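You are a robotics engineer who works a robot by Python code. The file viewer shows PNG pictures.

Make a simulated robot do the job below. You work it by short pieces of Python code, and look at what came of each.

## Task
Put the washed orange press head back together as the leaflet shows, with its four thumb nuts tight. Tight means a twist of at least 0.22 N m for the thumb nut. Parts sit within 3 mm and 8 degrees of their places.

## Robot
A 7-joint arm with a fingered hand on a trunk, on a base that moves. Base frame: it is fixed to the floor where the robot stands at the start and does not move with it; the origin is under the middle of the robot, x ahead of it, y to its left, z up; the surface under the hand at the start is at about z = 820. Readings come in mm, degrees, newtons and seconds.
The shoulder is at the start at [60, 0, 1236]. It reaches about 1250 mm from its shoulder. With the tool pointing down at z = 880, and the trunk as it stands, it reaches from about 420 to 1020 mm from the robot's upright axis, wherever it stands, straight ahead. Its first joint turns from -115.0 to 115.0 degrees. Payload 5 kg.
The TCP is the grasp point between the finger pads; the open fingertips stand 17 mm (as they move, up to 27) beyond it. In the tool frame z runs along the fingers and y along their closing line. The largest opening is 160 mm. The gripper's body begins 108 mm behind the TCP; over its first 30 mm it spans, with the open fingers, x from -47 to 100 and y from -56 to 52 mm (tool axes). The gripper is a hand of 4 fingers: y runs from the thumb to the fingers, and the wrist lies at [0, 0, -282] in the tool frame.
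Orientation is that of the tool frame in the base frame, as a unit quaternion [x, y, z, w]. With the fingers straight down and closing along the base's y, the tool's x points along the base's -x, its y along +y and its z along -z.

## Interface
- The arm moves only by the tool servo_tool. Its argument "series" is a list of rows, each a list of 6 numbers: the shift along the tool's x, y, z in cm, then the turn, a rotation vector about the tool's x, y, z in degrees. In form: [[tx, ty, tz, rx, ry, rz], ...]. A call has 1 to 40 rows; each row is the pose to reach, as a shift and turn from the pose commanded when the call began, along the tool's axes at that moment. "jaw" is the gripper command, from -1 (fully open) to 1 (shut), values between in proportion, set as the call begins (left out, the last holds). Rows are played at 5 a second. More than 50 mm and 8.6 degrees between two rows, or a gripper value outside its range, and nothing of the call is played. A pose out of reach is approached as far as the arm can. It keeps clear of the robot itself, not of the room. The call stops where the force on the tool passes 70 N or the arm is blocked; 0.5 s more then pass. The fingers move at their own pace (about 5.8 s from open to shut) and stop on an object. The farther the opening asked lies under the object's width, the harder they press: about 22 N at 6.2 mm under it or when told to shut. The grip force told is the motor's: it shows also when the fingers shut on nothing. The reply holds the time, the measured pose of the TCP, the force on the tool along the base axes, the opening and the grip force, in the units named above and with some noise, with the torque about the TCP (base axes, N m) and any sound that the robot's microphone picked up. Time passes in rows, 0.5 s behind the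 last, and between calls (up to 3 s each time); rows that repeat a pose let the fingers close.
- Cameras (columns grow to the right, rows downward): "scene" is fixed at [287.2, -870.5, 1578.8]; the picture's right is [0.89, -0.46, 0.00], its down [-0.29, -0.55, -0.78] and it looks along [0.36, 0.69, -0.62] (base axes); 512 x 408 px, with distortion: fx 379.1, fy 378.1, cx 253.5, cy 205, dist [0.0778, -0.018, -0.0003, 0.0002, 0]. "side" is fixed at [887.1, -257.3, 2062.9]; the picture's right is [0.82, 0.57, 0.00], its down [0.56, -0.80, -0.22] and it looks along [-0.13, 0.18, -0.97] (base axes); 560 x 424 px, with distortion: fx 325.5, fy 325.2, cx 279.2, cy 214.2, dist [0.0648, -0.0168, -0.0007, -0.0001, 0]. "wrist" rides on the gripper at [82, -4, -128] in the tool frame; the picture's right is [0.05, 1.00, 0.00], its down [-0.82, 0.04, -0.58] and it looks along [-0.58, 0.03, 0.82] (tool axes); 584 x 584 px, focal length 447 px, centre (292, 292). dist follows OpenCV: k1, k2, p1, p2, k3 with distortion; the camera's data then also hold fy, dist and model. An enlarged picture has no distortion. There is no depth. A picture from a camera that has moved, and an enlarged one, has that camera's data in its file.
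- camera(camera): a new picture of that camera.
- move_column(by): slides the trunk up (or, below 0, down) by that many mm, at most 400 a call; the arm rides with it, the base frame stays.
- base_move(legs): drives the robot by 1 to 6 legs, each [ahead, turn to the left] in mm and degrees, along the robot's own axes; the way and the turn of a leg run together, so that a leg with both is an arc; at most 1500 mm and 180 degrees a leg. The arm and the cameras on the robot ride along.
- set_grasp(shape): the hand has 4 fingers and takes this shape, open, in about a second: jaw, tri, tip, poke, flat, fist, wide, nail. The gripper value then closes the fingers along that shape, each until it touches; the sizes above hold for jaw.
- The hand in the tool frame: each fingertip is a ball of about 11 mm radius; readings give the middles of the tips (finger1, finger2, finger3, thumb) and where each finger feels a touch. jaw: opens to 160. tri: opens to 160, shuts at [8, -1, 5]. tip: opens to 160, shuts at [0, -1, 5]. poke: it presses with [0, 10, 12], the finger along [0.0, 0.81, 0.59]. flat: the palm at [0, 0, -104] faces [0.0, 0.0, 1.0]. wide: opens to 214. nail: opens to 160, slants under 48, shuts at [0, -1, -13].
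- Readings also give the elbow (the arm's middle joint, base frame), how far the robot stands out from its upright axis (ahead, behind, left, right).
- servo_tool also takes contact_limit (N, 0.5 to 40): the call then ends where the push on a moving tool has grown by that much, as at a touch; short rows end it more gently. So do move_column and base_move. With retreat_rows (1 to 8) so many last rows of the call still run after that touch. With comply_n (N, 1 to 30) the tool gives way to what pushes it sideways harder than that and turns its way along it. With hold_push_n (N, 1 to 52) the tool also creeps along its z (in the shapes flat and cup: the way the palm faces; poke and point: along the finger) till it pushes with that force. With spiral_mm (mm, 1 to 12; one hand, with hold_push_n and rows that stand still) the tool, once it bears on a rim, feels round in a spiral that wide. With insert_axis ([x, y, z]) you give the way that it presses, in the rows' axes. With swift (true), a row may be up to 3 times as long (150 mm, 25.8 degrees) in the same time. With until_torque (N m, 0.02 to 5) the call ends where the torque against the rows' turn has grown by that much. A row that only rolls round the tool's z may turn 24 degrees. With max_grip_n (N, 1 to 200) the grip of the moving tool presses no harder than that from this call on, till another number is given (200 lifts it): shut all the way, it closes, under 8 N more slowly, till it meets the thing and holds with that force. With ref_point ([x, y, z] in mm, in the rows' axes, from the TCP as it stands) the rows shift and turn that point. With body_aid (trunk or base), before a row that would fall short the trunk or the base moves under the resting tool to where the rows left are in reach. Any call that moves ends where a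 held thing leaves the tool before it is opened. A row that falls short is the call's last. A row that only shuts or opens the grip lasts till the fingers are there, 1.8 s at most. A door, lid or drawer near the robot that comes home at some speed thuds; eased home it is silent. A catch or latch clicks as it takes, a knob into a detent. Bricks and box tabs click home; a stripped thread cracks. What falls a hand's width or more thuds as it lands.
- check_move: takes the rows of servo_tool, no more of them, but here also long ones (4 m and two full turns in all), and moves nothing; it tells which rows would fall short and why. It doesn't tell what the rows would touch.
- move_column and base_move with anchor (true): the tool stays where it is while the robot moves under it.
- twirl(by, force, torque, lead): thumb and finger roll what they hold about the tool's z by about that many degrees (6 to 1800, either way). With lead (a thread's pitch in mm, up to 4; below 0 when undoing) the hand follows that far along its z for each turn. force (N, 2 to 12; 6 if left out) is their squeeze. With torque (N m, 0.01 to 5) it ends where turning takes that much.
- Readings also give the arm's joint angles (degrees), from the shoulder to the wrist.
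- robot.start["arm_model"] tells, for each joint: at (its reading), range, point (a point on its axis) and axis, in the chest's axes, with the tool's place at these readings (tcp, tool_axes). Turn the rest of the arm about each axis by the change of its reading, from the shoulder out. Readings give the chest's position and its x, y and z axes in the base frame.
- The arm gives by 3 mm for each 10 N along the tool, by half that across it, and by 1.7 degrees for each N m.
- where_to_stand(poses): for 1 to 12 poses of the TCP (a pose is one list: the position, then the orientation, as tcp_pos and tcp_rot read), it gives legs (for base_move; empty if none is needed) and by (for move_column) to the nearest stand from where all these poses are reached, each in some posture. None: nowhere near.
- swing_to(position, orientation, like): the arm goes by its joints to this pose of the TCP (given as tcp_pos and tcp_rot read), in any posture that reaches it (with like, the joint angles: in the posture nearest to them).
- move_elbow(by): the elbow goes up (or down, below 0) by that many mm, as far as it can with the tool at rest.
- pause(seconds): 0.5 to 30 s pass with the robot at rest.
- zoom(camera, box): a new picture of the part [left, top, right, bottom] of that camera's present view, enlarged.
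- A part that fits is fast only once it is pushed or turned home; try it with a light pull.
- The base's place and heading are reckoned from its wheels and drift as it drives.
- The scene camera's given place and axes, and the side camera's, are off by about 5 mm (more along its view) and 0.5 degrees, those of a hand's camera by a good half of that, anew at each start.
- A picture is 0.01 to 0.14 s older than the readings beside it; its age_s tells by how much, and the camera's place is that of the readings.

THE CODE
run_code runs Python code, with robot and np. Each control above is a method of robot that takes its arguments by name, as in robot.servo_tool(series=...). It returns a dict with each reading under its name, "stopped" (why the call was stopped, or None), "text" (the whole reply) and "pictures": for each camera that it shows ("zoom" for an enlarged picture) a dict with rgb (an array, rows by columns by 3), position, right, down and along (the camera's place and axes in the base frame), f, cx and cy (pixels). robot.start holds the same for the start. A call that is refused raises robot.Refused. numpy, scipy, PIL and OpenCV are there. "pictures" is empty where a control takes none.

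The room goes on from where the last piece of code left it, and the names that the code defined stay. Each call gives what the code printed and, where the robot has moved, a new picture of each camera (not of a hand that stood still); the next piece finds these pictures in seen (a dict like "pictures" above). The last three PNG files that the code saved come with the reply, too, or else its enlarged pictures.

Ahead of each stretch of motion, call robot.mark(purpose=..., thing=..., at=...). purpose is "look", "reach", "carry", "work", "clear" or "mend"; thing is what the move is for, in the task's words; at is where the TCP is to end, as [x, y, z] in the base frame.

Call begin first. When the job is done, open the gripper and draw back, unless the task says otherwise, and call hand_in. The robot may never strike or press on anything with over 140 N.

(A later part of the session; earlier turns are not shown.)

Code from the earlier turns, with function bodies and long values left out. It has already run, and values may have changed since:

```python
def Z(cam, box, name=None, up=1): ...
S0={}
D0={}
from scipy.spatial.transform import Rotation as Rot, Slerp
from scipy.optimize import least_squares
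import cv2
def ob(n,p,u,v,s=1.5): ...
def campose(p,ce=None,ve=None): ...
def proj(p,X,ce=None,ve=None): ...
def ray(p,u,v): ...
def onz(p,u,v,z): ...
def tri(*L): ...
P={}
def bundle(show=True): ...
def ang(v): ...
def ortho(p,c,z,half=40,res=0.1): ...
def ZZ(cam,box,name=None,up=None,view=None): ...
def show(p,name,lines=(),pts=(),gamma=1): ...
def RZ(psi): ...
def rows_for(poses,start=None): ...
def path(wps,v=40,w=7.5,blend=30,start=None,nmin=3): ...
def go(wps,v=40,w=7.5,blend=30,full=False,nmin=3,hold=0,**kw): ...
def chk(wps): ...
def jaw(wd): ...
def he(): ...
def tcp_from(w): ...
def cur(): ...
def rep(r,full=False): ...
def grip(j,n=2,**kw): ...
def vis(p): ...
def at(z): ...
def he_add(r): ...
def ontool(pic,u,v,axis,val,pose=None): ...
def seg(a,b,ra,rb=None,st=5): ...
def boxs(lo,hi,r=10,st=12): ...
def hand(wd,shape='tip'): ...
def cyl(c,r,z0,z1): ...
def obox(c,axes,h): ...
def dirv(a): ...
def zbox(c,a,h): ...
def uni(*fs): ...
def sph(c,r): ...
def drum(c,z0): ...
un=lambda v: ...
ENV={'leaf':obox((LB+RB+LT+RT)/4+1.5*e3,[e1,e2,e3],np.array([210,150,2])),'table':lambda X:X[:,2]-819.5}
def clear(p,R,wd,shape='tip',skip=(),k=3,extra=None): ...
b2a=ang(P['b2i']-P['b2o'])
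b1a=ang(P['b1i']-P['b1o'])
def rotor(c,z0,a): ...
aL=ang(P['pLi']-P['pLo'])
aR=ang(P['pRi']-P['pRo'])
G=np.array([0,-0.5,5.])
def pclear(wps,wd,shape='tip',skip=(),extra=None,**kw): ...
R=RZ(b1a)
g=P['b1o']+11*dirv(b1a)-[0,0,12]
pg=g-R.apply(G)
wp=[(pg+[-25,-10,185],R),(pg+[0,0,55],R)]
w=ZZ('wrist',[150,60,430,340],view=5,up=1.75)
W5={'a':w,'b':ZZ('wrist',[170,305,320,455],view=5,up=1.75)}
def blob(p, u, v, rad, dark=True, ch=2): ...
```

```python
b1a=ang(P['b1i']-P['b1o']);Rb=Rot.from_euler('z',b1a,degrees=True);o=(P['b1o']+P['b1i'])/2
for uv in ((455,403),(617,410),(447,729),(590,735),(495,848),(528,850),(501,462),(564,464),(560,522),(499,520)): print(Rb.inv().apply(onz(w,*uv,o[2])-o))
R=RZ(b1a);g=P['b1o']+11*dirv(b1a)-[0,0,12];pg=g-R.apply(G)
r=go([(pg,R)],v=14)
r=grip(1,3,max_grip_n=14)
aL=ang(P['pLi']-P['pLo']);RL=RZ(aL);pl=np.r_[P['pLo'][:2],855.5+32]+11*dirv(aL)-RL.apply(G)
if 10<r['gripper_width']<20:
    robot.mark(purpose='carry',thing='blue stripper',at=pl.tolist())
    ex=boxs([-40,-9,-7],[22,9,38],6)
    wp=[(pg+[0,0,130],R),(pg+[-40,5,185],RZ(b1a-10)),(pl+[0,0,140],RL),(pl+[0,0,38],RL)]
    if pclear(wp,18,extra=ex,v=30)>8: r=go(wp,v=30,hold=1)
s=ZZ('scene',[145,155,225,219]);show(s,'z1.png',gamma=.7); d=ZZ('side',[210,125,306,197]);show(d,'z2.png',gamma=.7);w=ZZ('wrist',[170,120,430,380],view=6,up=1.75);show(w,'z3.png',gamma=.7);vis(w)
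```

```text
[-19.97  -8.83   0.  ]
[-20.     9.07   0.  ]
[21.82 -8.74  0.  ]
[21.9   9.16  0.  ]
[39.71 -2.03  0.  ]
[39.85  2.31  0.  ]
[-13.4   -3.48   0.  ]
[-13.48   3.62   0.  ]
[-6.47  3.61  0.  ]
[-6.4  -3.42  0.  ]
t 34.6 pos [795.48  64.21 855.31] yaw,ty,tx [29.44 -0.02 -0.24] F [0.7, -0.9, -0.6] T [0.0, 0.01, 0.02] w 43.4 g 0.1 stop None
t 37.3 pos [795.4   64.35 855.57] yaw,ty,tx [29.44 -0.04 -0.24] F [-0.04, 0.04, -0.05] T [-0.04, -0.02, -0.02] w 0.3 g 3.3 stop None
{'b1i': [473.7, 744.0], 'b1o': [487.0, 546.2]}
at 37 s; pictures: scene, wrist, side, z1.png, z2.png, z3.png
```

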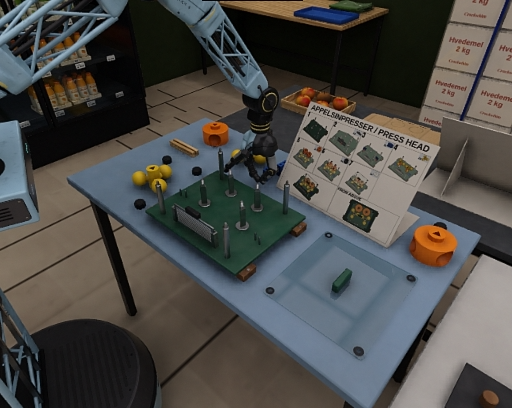

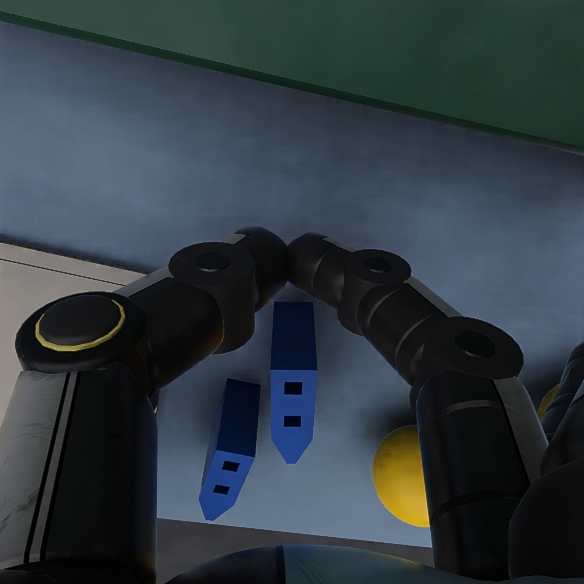

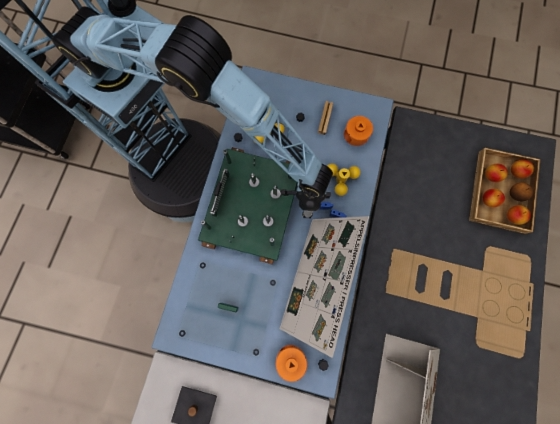

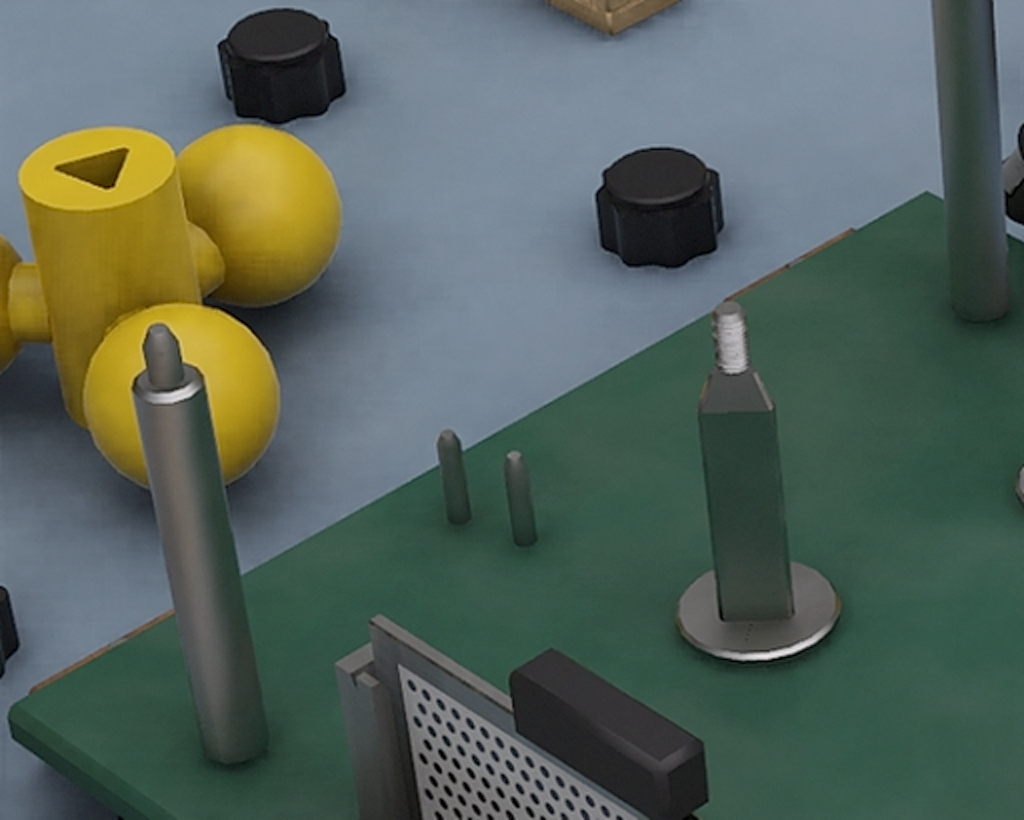

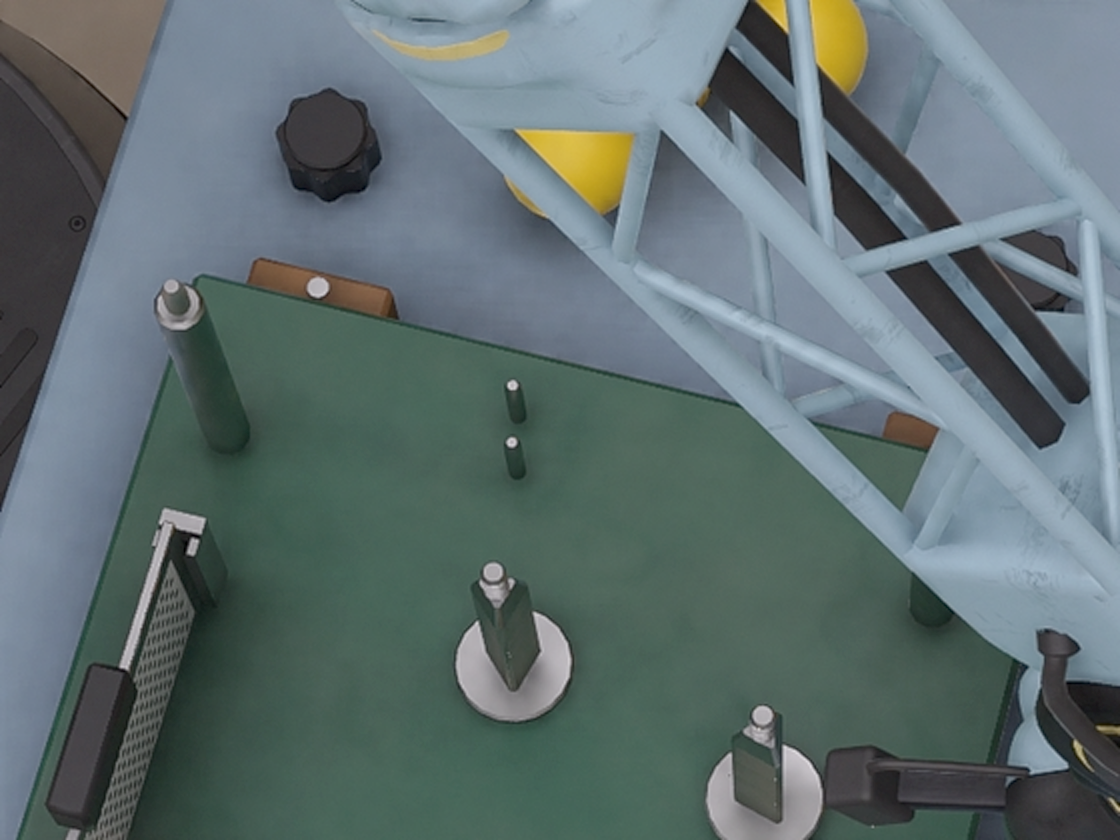

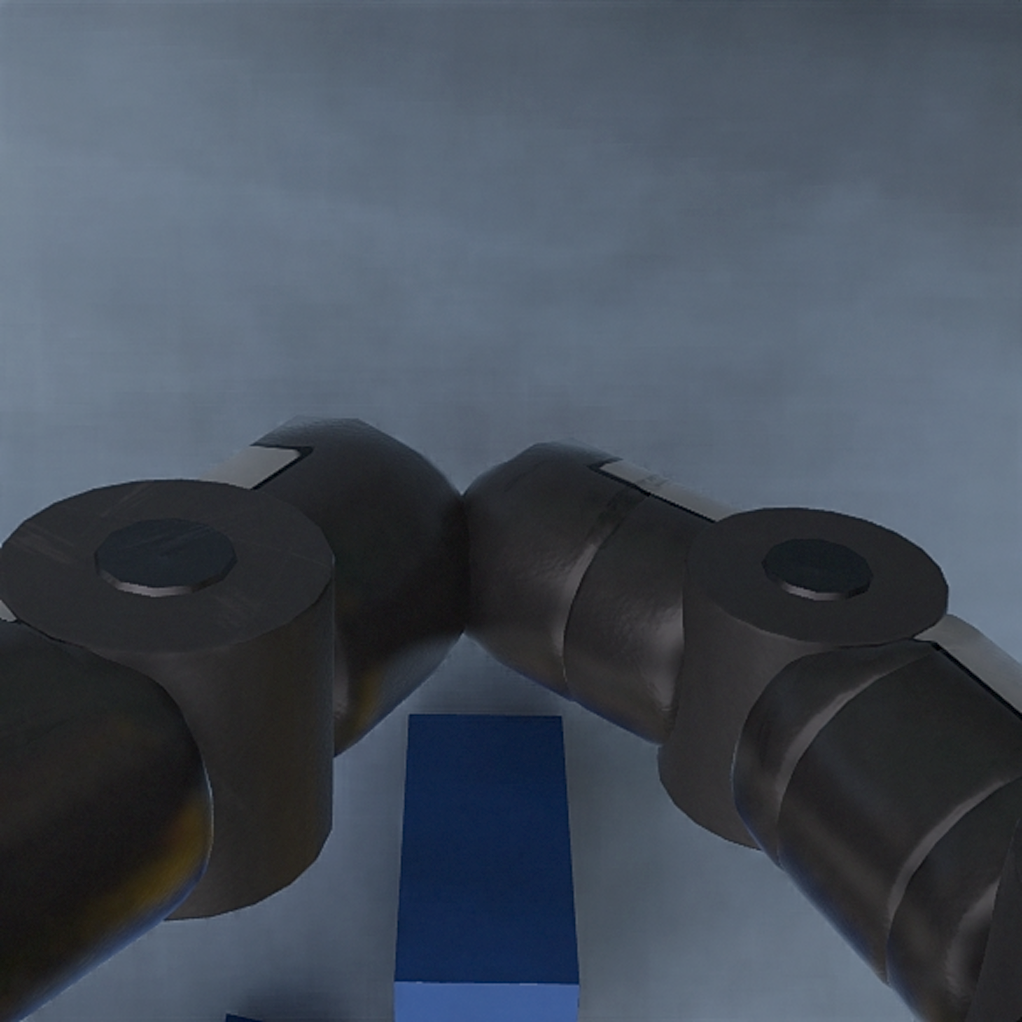

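```python
print(r['text'])
w=ZZ('wrist',[160,285,410,535],view=6,up=1.75);show(w,'z1.png',gamma=.7);vis(w)
s=ZZ('scene',[220,135,300,199]);show(s,'z2.png',gamma=.6); d=ZZ('side',[275,165,371,237]);show(d,'z3.png',gamma=.7)
k=1022/250
qo=blob(w,(293-160)*k,(388-285)*k,48);qi=blob(w,(292-160)*k,(421-285)*k,48);print(qo,qi,onz(w,*qo,864),onz(w,*qi,864))
```

```text
time: 37.3
tcp_pos: [795.1, 65.7, 856.0]
tcp_rot: [-0.255, 0.967, -0.003, 0.0]
ft_force: [0.2, 1.4, 0.4]
mean force: [-0.04, 0.04, -0.05]
wrist_torque: [-0.04, -0.02, -0.02]
gripper_width: 0.3
grasp_force: 3.3
shape: tip
fingertips: [[30.2, 117.9, -8.8], [-0.2, 6.4, 6.0], [-29.5, 118.2, -8.3], [0.3, -11.9, 3.7]]
joint angles: [-1.1, 55.4, 6.0, 89.0, -8.8, 36.1, -107.8]
elbow: [494.7, 12.8, 1483.0]
joints allow a turn about the tool's z of: [330.0, -100.0]
trunk travel left (down, up): [-591.0, 399.0]
robot x, y, heading: [2.1, -2.1, -0.1]
stands out: [859.0, 310.0, 350.0, 350.0]
chest position: [0.0, -0.4, 1236.5]
chest axes: [[1.0, 0.0, -0.0001], [0.0, 1.0, -0.0001], [0.0001, 0.0001, 1.0]]
{'b1i': [533.6, 99.4], 'b2i': [252.1, 848.3], 'b2o': [290.0, 753.8]}
(np.float64(544.9440376569038), np.float64(422.08838912133893)) (np.float64(541.1973891160742), np.float64(556.8859704309531)) [836.07  90.35 864.  ] [853.03 100.69 864.  ]
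at 37 s; pictures: z1.png, z2.png, z3.png
```

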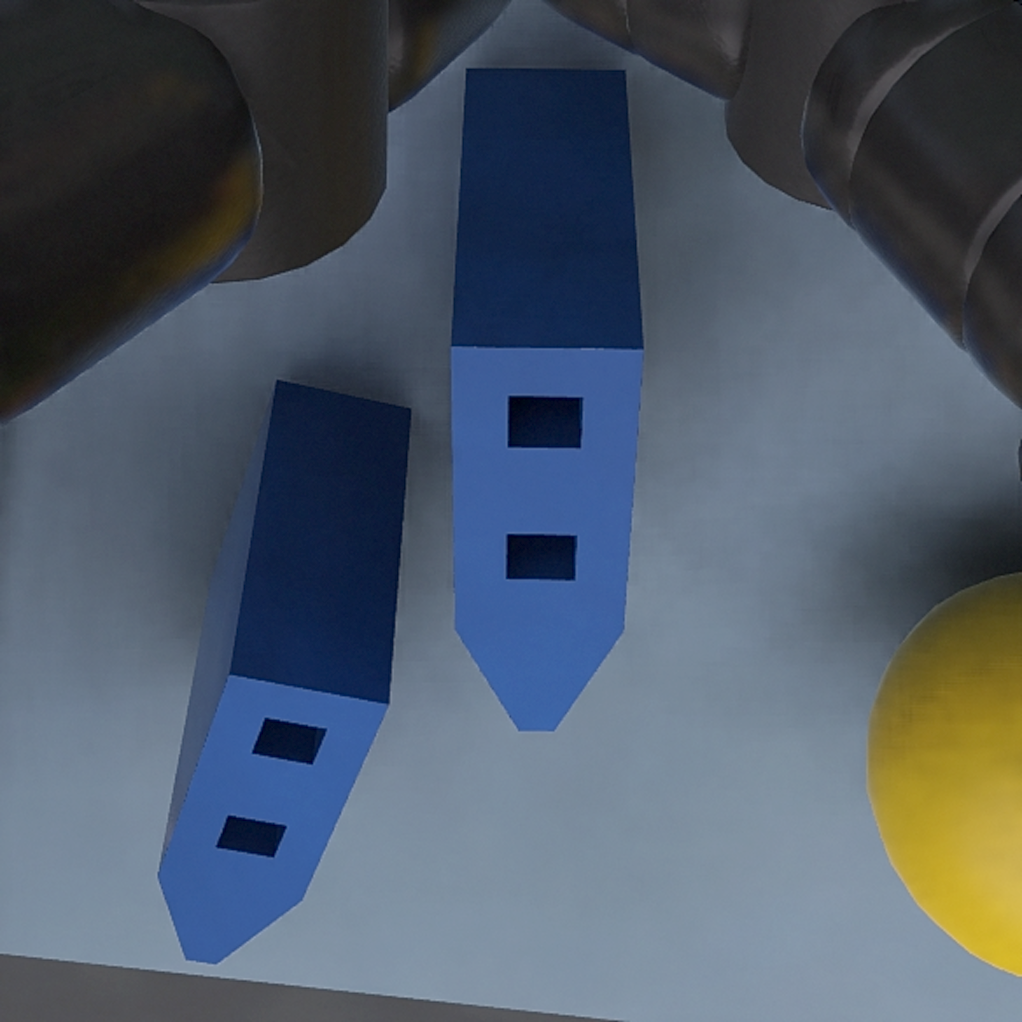

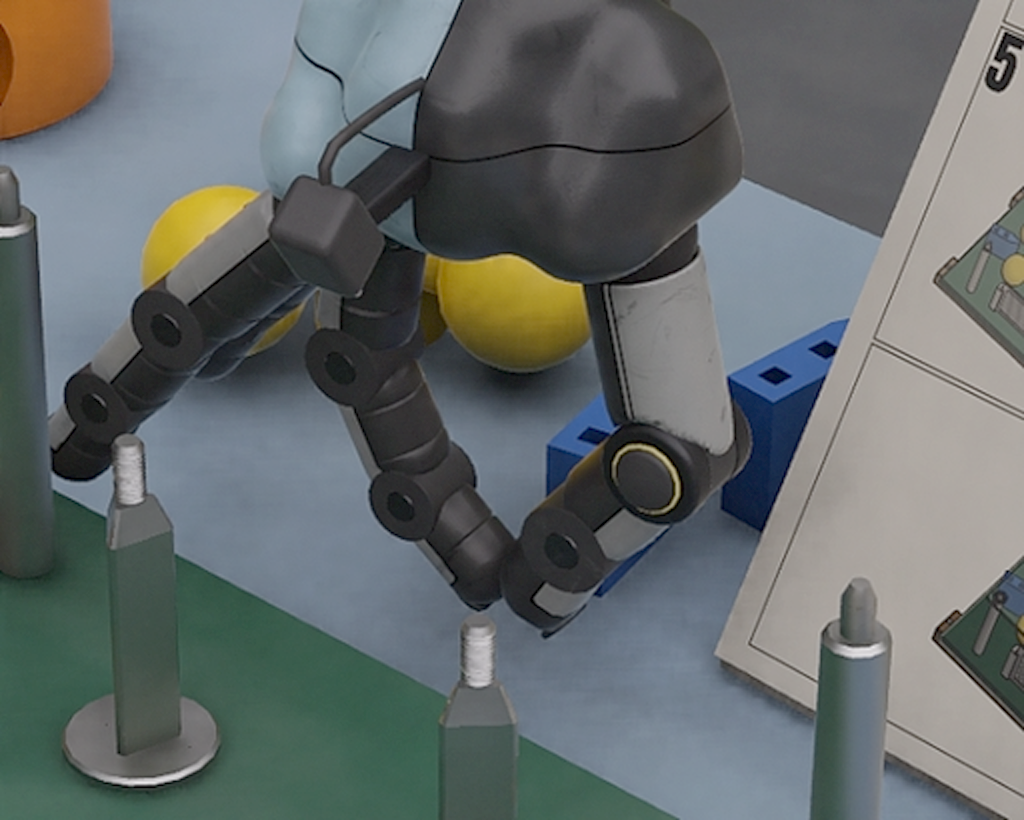

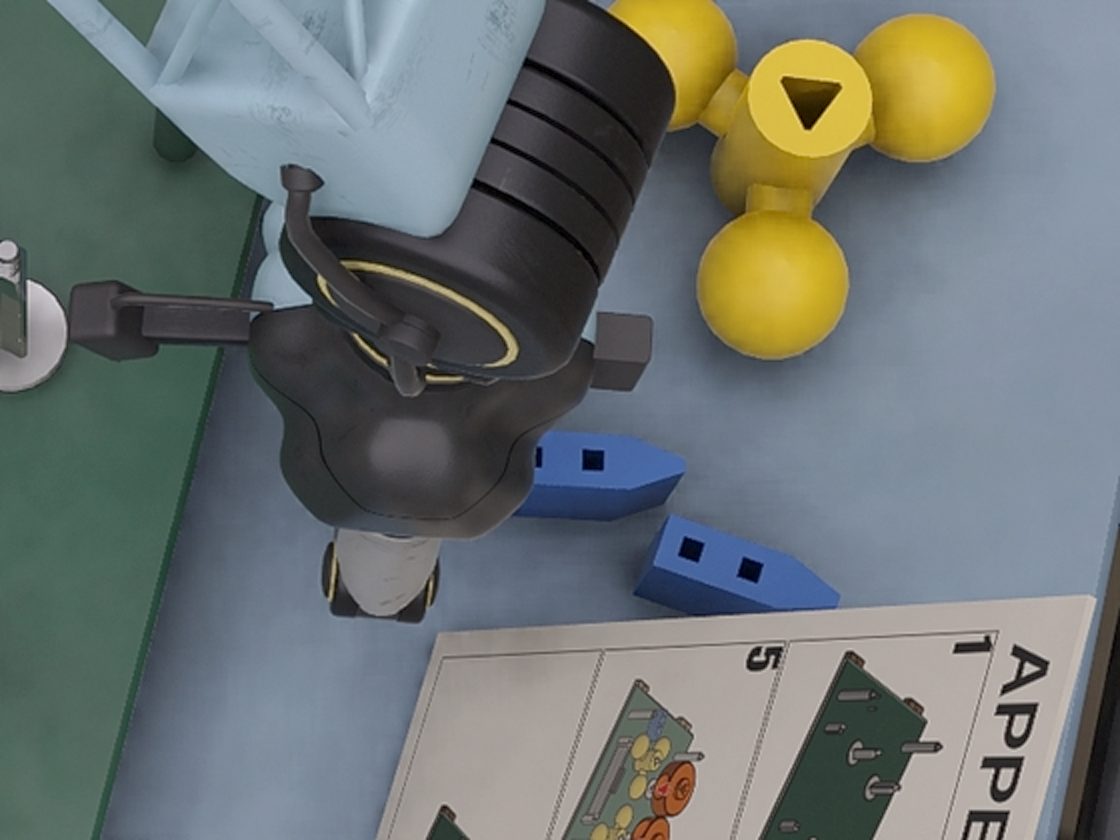

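```python
W6=w
for n,uv in (('b2o',(289,741)),('b2i',(251,836))): ob(n,w,*blob(w,*uv,48),2)
ob('b1i_',w,*qi,2);ob('b1i_',d,593,460)
bundle(['b2o','b2i','b1i_','pLo','pLi'])
bo,bi=onz(w,*qo,P['b2o'][2]),onz(w,*qi,P['b2o'][2]);b1a=ang(bi-bo);print(bo,bi,b1a)
print(clear(*cur(),160,'jaw',k=4))
ENV['b2']=zbox(P['b2i']-[0,0,22],b2a,[30,9,22])
for roll in (0,4):
    for pitch in (0,-6,-12):
        R=RZ(b1a)*Rot.from_euler('XY',[roll,pitch],degrees=True);g=bo+12.5*dirv(b1a)-[0,0,13]
        print(roll,pitch,clear(g-R.apply(G),R,36,'jaw',k=4))
```

```text
{'scene': array([-4.18,  0.99, -4.62,  0.38,  0.08,  0.04]), 'side': array([-2.  ,  1.52,  3.49,  0.04,  0.26,  0.27]), 'wrist': array([-0.52, -0.82, -2.43, -0.04,  0.19,  0.2 ])}
cost 27.78091730343797
b1i_ [855.   101.79 862.99] [0.56 0.52 2.43]
b2i [916.43  99.93 863.43] [0.43 0.4  2.37]
b2o [897.09  94.79 863.4 ] [0.41 0.39 2.37]
pLi [539.42  76.45 881.28] [0.43 0.56 2.37]
pLo [528.    93.05 881.3 ] [0.43 0.56 2.37]
[837.45  91.1  863.4 ] [854.54 101.52 863.4 ] 31.37551424120714
[(10.3, 'plate', [30.0, 89.0, 0.0]), (18.7, 'table', [-30.0, 90.0, 6.0]), (19.0, 'leaf', [0.0, -92.0, 4.0]), (25.6, 'postBL', [30.0, 85.0, -18.0])]
0 0 [(-3.7, 'leaf', [0.0, -54.0, -49.0]), (12.6, 'rot2', [-30.0, 43.0, -13.0]), (15.0, 'b2', [0.0, -35.0, -10.0]), (18.9, 'table', [30.0, 28.0, 6.0])]
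0 -6 [(-0.8, 'leaf', [0.0, -52.0, -44.0]), (15.4, 'rot2', [-30.0, 43.0, -13.0]), (15.8, 'table', [30.0, 28.0, 6.0]), (16.6, 'b2', [0.0, -35.0, -10.0])]
0 -12 [(1.3, 'leaf', [0.0, -49.0, -39.0]), (12.7, 'table', [30.0, 28.0, 6.0]), (17.6, 'b2', [0.0, -30.0, 4.0]), (18.1, 'rot2', [-30.0, 40.0, -8.0])]
4 0 [(0.7, 'leaf', [0.0, -54.0, -49.0]), (10.8, 'rot2', [-30.0, 43.0, -13.0]), (15.3, 'b2', [0.0, -35.0, -10.0]), (16.9, 'table', [30.0, 28.0, 6.0])]
4 -6 [(3.2, 'leaf', [0.0, -52.0, -44.0]), (13.5, 'rot2', [-30.0, 43.0, -13.0]), (13.8, 'table', [30.0, 28.0, 6.0]), (16.8, 'b2', [0.0, -35.0, -10.0])]
4 -12 [(5.1, 'leaf', [0.0, -49.0, -39.0]), (10.7, 'table', [30.0, 28.0, 6.0]), (16.4, 'rot2', [-30.0, 40.0, -8.0]), (17.6, 'b2', [0.0, -30.0, 4.0])]
at 37 s; pictures: none, as the robot has not moved
```

```python
LB=tri((s,715,655),(d,440,632));LT=tri((S0['leaf'],217,58),(D0['leaf'],763,58));RB=tri((S0['cover'],776,134),(D0['drum2'],403,55));RT=tri((S0['leaf'],866,294),(D0['leaf'],576,777));print(LB,LT,np.linalg.norm(LB-RB),np.linalg.norm(LT-LB))
e1=un(LB-RB);e2=un(LT-LB);e3=np.cross(e1,e2)
ENV['leaf']=obox((LB+LT)/2-210*e1+1.5*e3,[e1,e2,e3],np.array([210,150,2]))
ENV['foot']=zbox(np.r_[LB[:2],821]-210*e1+95*dirv(17.3),17.3,[97,210,2])
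print('thumb mid',ontool(s,645,478,0,14),ontool(s,594,470,0,14),ontool(s,700,490,0,14),ontool(d,385,620,2,-50),ontool(d,330,612,2,-50))
for roll in (0,3,6):
    for pitch in (-12,-18,-24):
        R=RZ(b1a-3)*Rot.from_euler('XY',[roll,pitch],degrees=True);g=bo+11*dirv(b1a)-[0,0,11]
        print(roll,pitch,clear(g-R.apply([0,-1.5,5]),R,30,'jaw',k=4))
```

```text
[844.5   34.8  823.74] [ 988.91   79.69 1082.5 ] 421.2966193392403 299.71306750005533
thumb mid [ 14.   -50.9  -48.27] [ 14.   -35.86 -45.39] [ 14.   -66.93 -50.33] [ -3.63 -66.09 -50.  ] [ 13.58 -65.16 -50.  ]
0 -12 [(4.8, 'leaf', [0.0, -45.0, -34.0]), (14.7, 'table', [30.0, 25.0, 6.0]), (19.8, 'rot2', [-30.0, 37.0, -8.0]), (21.1, 'b2', [0.0, -29.0, -0.0])]
0 -18 [(6.5, 'leaf', [0.0, -45.0, -34.0]), (11.7, 'table', [30.0, 25.0, 6.0]), (21.2, 'b2', [0.0, -27.0, 4.0]), (22.5, 'rot2', [-30.0, 37.0, -8.0])]
0 -24 [(7.6, 'leaf', [0.0, -43.0, -29.0]), (8.8, 'table', [30.0, 25.0, 6.0]), (21.3, 'b2', [0.0, -27.0, 4.0]), (24.9, 'rot2', [-30.0, 33.0, -3.0])]
3 -12 [(7.3, 'leaf', [0.0, -45.0, -34.0]), (13.3, 'table', [30.0, 25.0, 6.0]), (18.2, 'rot2', [-30.0, 41.0, -13.0]), (21.1, 'b2', [0.0, -29.0, -0.0])]
3 -18 [(8.7, 'leaf', [0.0, -43.0, -29.0]), (10.3, 'table', [30.0, 25.0, 6.0]), (21.0, 'rot2', [-30.0, 37.0, -8.0]), (21.2, 'b2', [0.0, -27.0, 4.0])]
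3 -24 [(7.4, 'table', [30.0, 25.0, 6.0]), (9.8, 'leaf', [0.0, -43.0, -29.0]), (21.3, 'b2', [0.0, -27.0, 4.0]), (23.6, 'rot2', [-30.0, 33.0, -3.0])]
6 -12 [(9.8, 'leaf', [0.0, -45.0, -34.0]), (12.0, 'table', [30.0, 25.0, 6.0]), (16.7, 'rot2', [-30.0, 41.0, -13.0]), (21.2, 'b2', [0.0, -29.0, -0.0])]
6 -18 [(9.0, 'table', [30.0, 25.0, 6.0]), (11.0, 'leaf', [0.0, -43.0, -29.0]), (19.6, 'rot2', [-30.0, 37.0, -8.0]), (21.3, 'b2', [0.0, -27.0, 4.0])]
6 -24 [(6.1, 'table', [30.0, 25.0, 6.0]), (11.9, 'leaf', [0.0, -40.0, -24.0]), (21.3, 'b2', [0.0, -27.0, 4.0]), (22.3, 'rot2', [-30.0, 37.0, -8.0])]
at 37 s; pictures: none, as the robot has not moved
```

```python
R=RZ(b1a-3)*Rot.from_euler('XY',[3,-12],degrees=True);g=bo+11.5*dirv(b1a)-[0,0,12];pg=g-R.apply([0,-1,5])
robot.mark(purpose='mend',thing='blue stripper',at=pg.tolist())
r=rep(robot.set_grasp(shape='jaw'))
p,_=cur();pa=pg-52*dirv(b1a)
r=go([(pa,R)],nmin=24,jaw=jaw(31))
if r['gripper_width']<34 and pclear([(pg,R)],31,'jaw',v=8)>4:
    r=go([(pg,R)],v=5,contact_limit=4,full=True)
s=ZZ('scene',[225,130,305,194]);show(s,'z2.png',gamma=.6); d=ZZ('side',[275,165,371,237]);show(d,'z3.png',gamma=.7)
```

```text
t 38.2 pos [795.37  64.45 855.52] yaw,ty,tx [29.45 -0.04 -0.25] F [0.2, -0.3, 0.4] T [0.01, -0.01, -0.02] w 160.0 g 0.0 stop None
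t 43.1 pos [801.55  70.68 856.89] yaw,ty,tx [ 28.9  -11.42   3.04] F [-0.7, -0.3, 0.3] T [-0.01, -0.02, 0.0] w 30.9 g 0.1 stop None
clear [('leaf', (6.1, [0.0, -46.0, -34.0], [846.0, 98.0, 856.0])), ('sBL', (10.2, [94.0, 8.0, -116.0], [803.0, 71.0, 857.0])), ('table', (12.3, [30.0, 26.0, 6.0], [845.0, 97.0, 856.0]))]
t 46.3 pos [844.98  98.8  856.5 ] yaw,ty,tx [ 28.92 -12.09   3.21] F [-0.1, 0.6, -0.9] T [0.0, -0.01, 0.03] w 30.9 g 0.1 stop None
time: 46.3
tcp_pos: [845.7, 99.4, 856.4]
tcp_rot: [-0.246, 0.963, 0.001, 0.109]
ft_force: [-0.1, 0.6, -0.9]
wrist_torque: [0.0, -0.01, 0.03]
gripper_width: 30.9
grasp_force: 0.1
shape: jaw
fingertips: [[29.8, 25.8, 6.5], [-0.2, 26.4, 7.0], [-30.3, 26.0, 5.6], [-0.4, -27.9, 3.9]]
joint angles: [-2.4, 55.3, 5.9, 90.3, -7.4, 22.4, -106.8]
elbow: [495.5, 26.5, 1484.9]
joints allow a turn about the tool's z of: [330.0, -110.0]
trunk travel left (down, up): [-591.0, 399.0]
robot x, y, heading: [2.1, -2.1, -0.1]
stands out: [889.0, 310.0, 350.0, 350.0]
chest position: [-0.1, -0.2, 1236.3]
chest axes: [[1.0, 0.0, -0.0001], [0.0, 1.0, -0.0002], [0.0001, 0.0002, 1.0]]
at 46 s; pictures: scene, wrist, side, z2.png, z3.png
```

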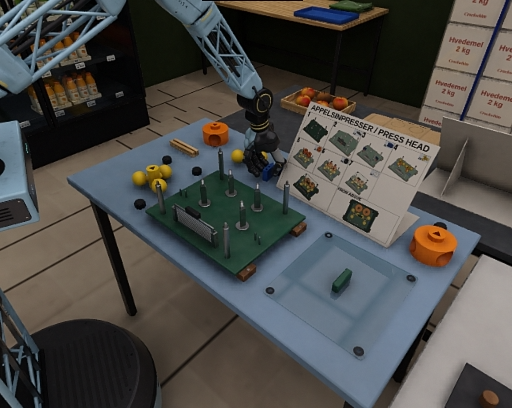

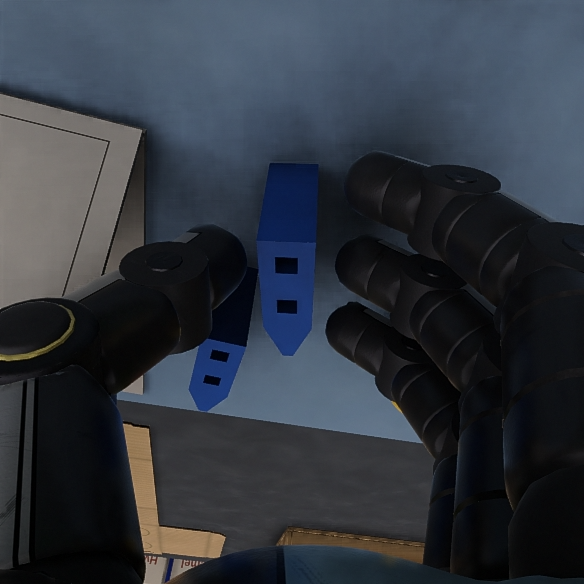

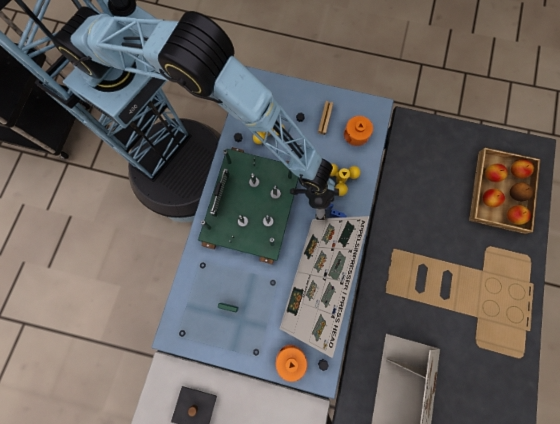

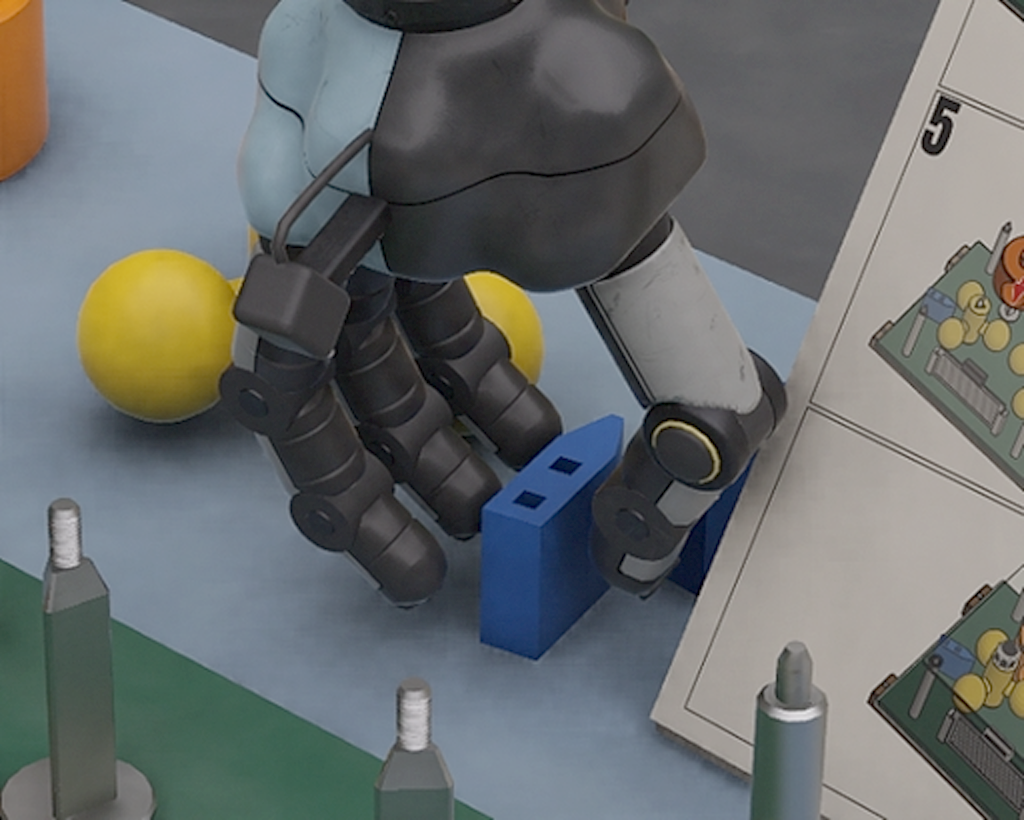

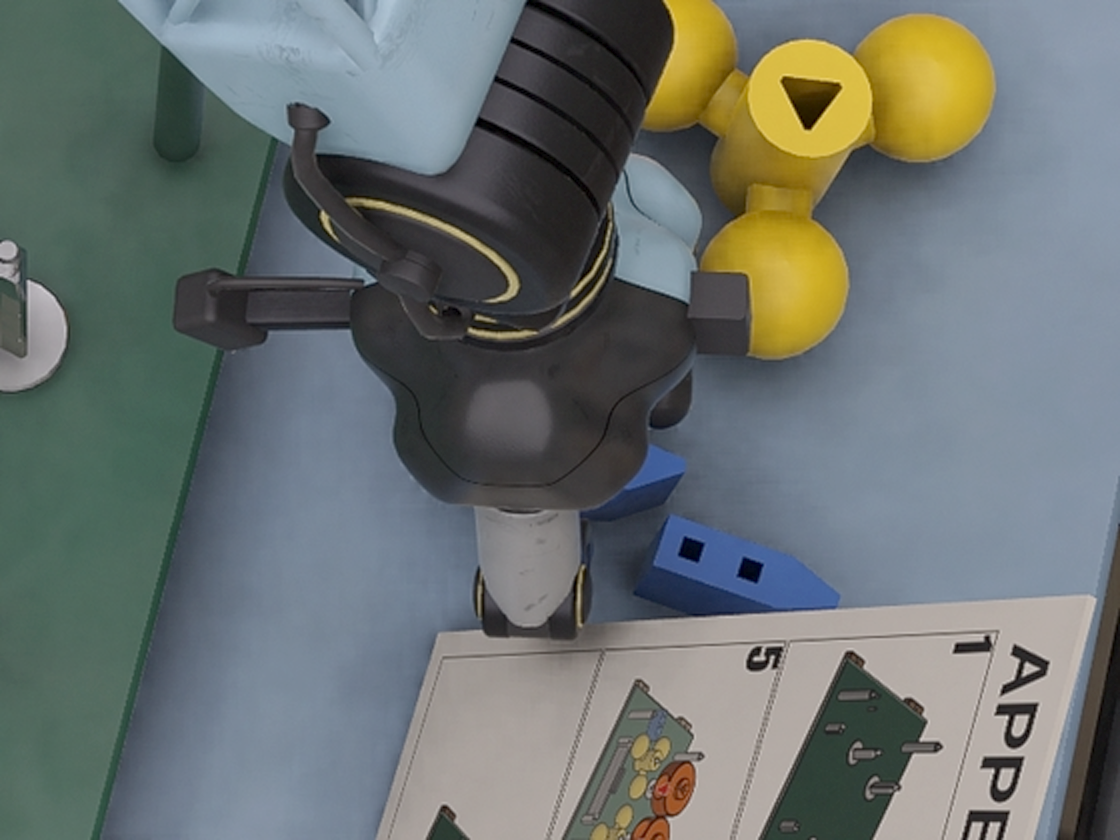

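```python
W7=ZZ('wrist',[150,150,420,420],view=7,up=1.75)
r=grip(jaw(13),3,max_grip_n=6);print(r['text'])
w=ZZ('wrist',[150,150,420,420],view=7.5,up=1.75);show(w,'z1.png',gamma=.7);show(W7,'z2.png',gamma=.7);vis(W7)
```

```text
t 48.0 pos [844.96  98.82 856.75] yaw,ty,tx [ 28.94 -12.11   3.25] F [-0.03, 0.0, 0.16] T [0.01, 0.03, 0.0] w 14.6 g 6.3 stop None
   touch [None, [0.0, 10.6, 7.2], [-27.4, 8.0, 4.6], [0.7, -7.7, 4.1]]
time: 48.0
tcp_pos: [845.7, 99.4, 856.6]
tcp_rot: [-0.247, 0.963, 0.001, 0.11]
ft_force: [-0.1, 0.3, 0.7]
mean force: [-0.03, 0.0, 0.16]
wrist_torque: [0.01, 0.03, 0.0]
gripper_width: 14.6
grasp_force: 6.3
shape: jaw
fingertips: [[30.0, 17.0, 6.3], [-0.1, 17.8, 7.3], [-29.9, 17.3, 5.7], [-0.7, -19.2, 3.4]]
touch: [-, [0.0, 10.6, 7.2], [-27.4, 8.0, 4.6], [0.7, -7.7, 4.1]]
joint angles: [-2.4, 55.2, 6.0, 90.3, -7.4, 22.3, -106.8]
elbow: [495.5, 26.5, 1484.9]
joints allow a turn about the tool's z of: [330.0, -110.0]
trunk travel left (down, up): [-591.0, 399.0]
robot x, y, heading: [2.1, -2.1, -0.1]
stands out: [886.0, 310.0, 350.0, 350.0]
chest position: [-0.1, -0.4, 1236.3]
chest axes: [[1.0, 0.0, -0.0001], [0.0, 1.0, -0.0001], [0.0001, 0.0001, 1.0]]
{'b2i': [228.8, 873.1], 'b2o': [256.7, 780.3], 'b1i_': [511.8, 591.1]}
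at 48 s; pictures: scene, wrist, side, z1.png, z2.png
```

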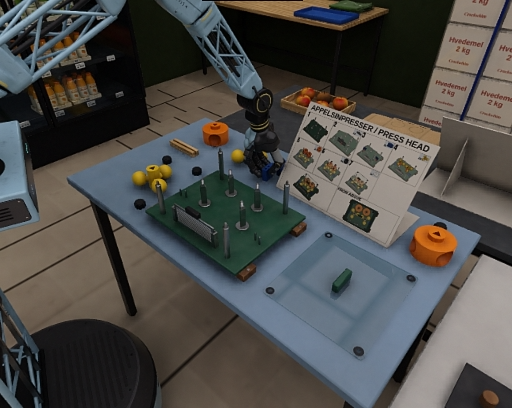

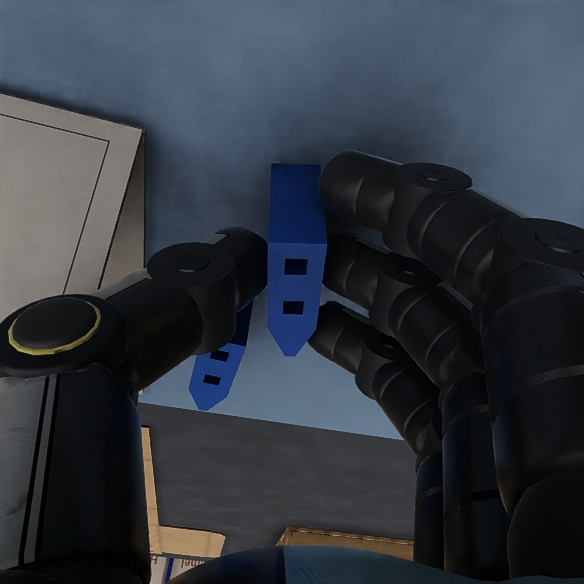

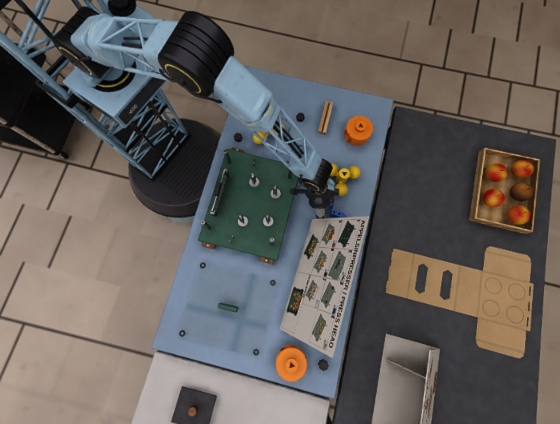

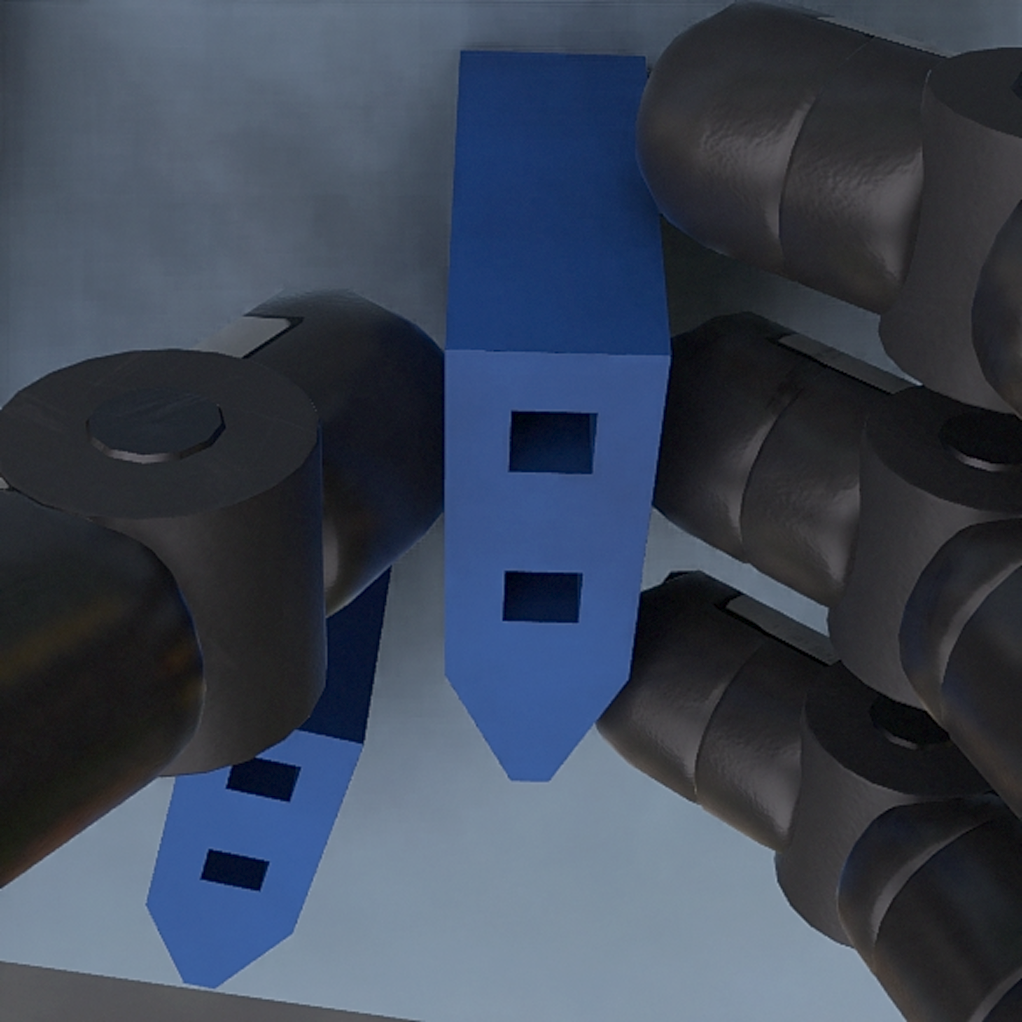

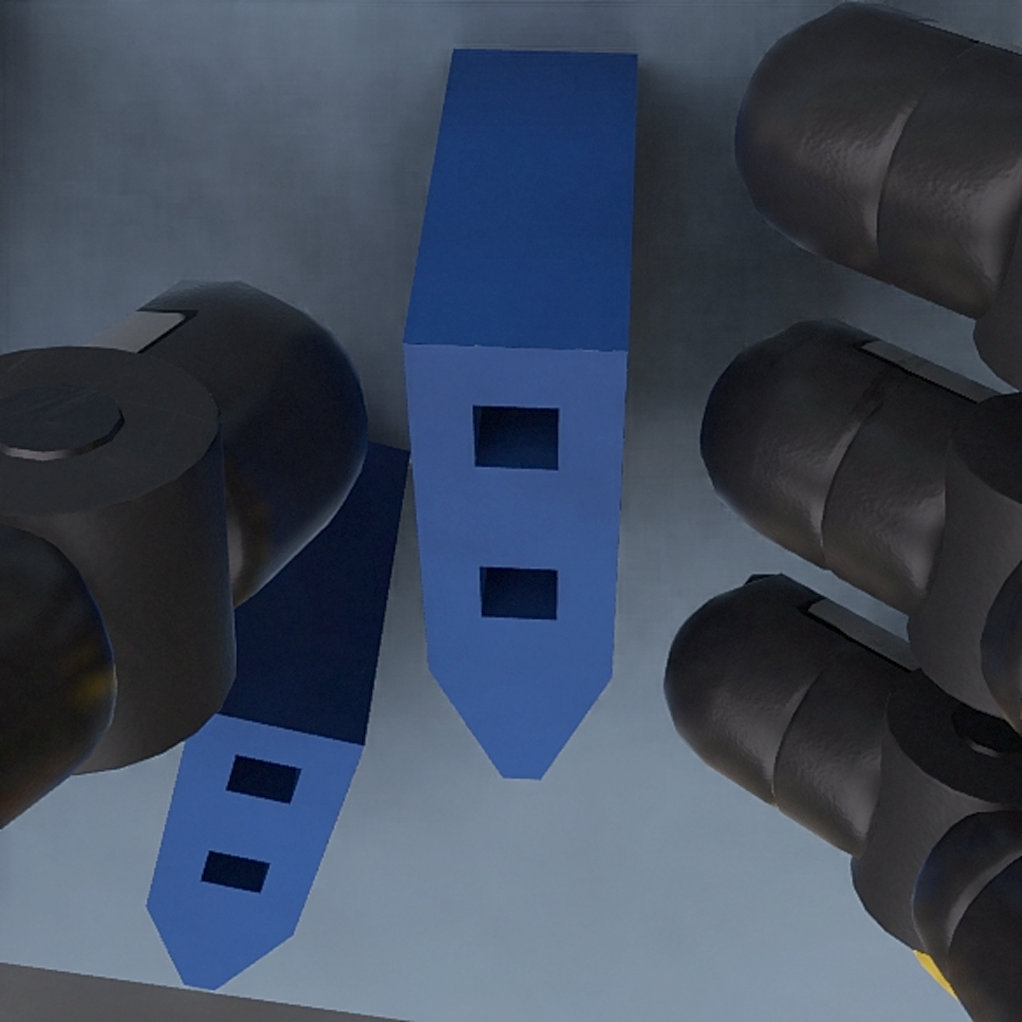

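```python
for n,uv in (('b2o',(263,779)),('b2i',(235,872)),('b1i_',(519,594))): ob(n,W7,*blob(W7,*uv,50),2)
bundle(['b2o','pLo','pLi'])
def fit(obs,p0,R0_):
    def f(x):
        R=Rot.from_rotvec(x[3:])*R0_
        return np.concatenate([proj(pic,p0+x[:3]+R.apply(m))-uv for m,pic,uv in obs])
    s=least_squares(f,np.zeros(6),x_scale=[1,1,1,.02,.02,.02]);print('fit rms',np.sqrt((s.fun**2).mean()).round(2),'max',np.abs(s.fun).max().round(1))
    return p0+s.x[:3],Rot.from_rotvec(s.x[3:])*R0_
# blue frame: origin bottom, between the holes; x to the point
BM={'bR':[-20,-9,0],'bL':[-20,9,0],'tR':[-20,-9,44],'tL':[-20,9,44],'kR':[22,-9,44],'kL':[22,9,44],'pR':[40,-2.15,44],'pL':[40,2.15,44],'ho':[-10,0,44],'hi':[10,0,44],'kRb':[22,-9,0],'kLb':[22,9,0],'pRb':[40,-2.15,0],'pLb':[40,2.15,0]}
def eul(R): return R.as_euler('zyx',degrees=True)
x0=((bo+bi)/2-[0,0,44],Rot.from_euler('z',b1a,degrees=True))
a=fit([(BM[k],W7,uv) for k,uv in dict(bR=(454,48),bL=(638,54),tR=(403,343),tL=(628,351),kR=(428,668),kL=(613,673),pR=(502,777),pL=(542,779)).items()],*x0);print(a[0],eul(a[1]),x0[0])
po,Ro=fit([(BM[k],w,uv) for k,uv in dict(bR=(461,51),bL=(645,57),tR=(445,349),tL=(670,355),kR=(445,674),kL=(630,676),pR=(510,780),pL=(550,781)).items()],*x0);print(po,eul(Ro))
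def inhand(po,Ro):
    p,R=cur();return R.inv().apply(po-p),R.inv()*Ro
def tool_for(ih,pos,yaw):
    R=Rot.from_euler('z',yaw,degrees=True)*ih[1].inv();return np.array(pos,float)-R.apply(ih[0]),R
ih=inhand(po,Ro);aL=ang(P['pLi']-P['pLo']);cL=(P['pLi']+P['pLo'])/2
pl,RL=tool_for(ih,cL+[0,0,10],aL);print(pl,clear(pl-[0,0,36],RL,36,'jaw'))
p,R=cur();ex=boxs([-42,-9,-12],[28,9,40],6)
wp=[(p+[-8,-3,45],R),(p+[-25,-8,150],R),(p+[-70,-8,185],Rot.from_euler('z',-12,degrees=True)*R),(pl+[25,0,115],RL),(pl+[0,0,60],RL),(pl,RL)]
if pclear(wp,16,'jaw',extra=ex,v=28,skip=('table','b2'))>6:
    robot.mark(purpose='carry',thing='blue stripper',at=(pl-[0,0,36]).tolist())
    r=go(wp,v=28,hold=1)
    s=ZZ('scene',[145,155,225,219]);show(s,'z1.png',gamma=.7); d=ZZ('side',[210,125,306,197]);show(d,'z2.png',gamma=.7);w=ZZ('wrist',[150,90,430,370],view=8,up=1.75);show(w,'z3.png',gamma=.7);vis(w)
```

```text
{'scene': array([-4.04,  1.41, -4.42,  0.39,  0.07,  0.03]), 'side': array([-2.04,  1.37,  3.84,  0.03,  0.26,  0.25]), 'wrist': array([-0.68, -1.09, -2.12, -0.02,  0.21,  0.19])}
cost 29.62949834433642
b2o [897.1   94.96 862.83] [0.41 0.37 1.76]
pLi [539.36  76.47 880.72] [0.42 0.55 1.82]
pLo [527.94  93.07 880.75] [0.43 0.56 1.82]
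fit rms 0.95 max 3.0
[846.79  96.99 818.23] [31.32 -0.01 -0.01] [845.99  96.31 819.4 ]
fit rms 0.63 max 1.6
[846.75  97.3  818.72] [28.88 -1.74 -3.01]
[533.1   85.35 928.83] [(15.5, 'plate', [30.0, 28.0, 6.0]), (18.9, 'postFL', [0.0, -54.0, -49.0]), (35.3, 'sFL', [-30.0, 28.0, 6.0])]
clear [('leaf', (12.2, [0.0, -46.0, -40.0], [844.0, 98.0, 862.0])), ('postFL', (21.1, [0.0, -52.0, -48.0], [533.0, 85.0, 929.0])), ('sFL', (22.1, [-36.0, 3.0, 34.0], [533.0, 85.0, 945.0]))]
t 53.4 pos [535.29  83.26 928.9 ] yaw,ty,tx [-56.59  -7.23  -9.7 ] F [0.1, 0.2, -0.3] T [-0.01, 0.04, -0.02] w 14.1 g 5.0 stop None
   touch [None, [0.1, 10.3, 7.4], [-26.3, 8.3, 5.8], [0.3, -8.1, 3.4]]
{'pLi': [516.1, 428.2], 'pLo': [523.8, 277.0]}
at 53 s; pictures: scene, wrist, side, z1.png, z2.png, z3.png
```

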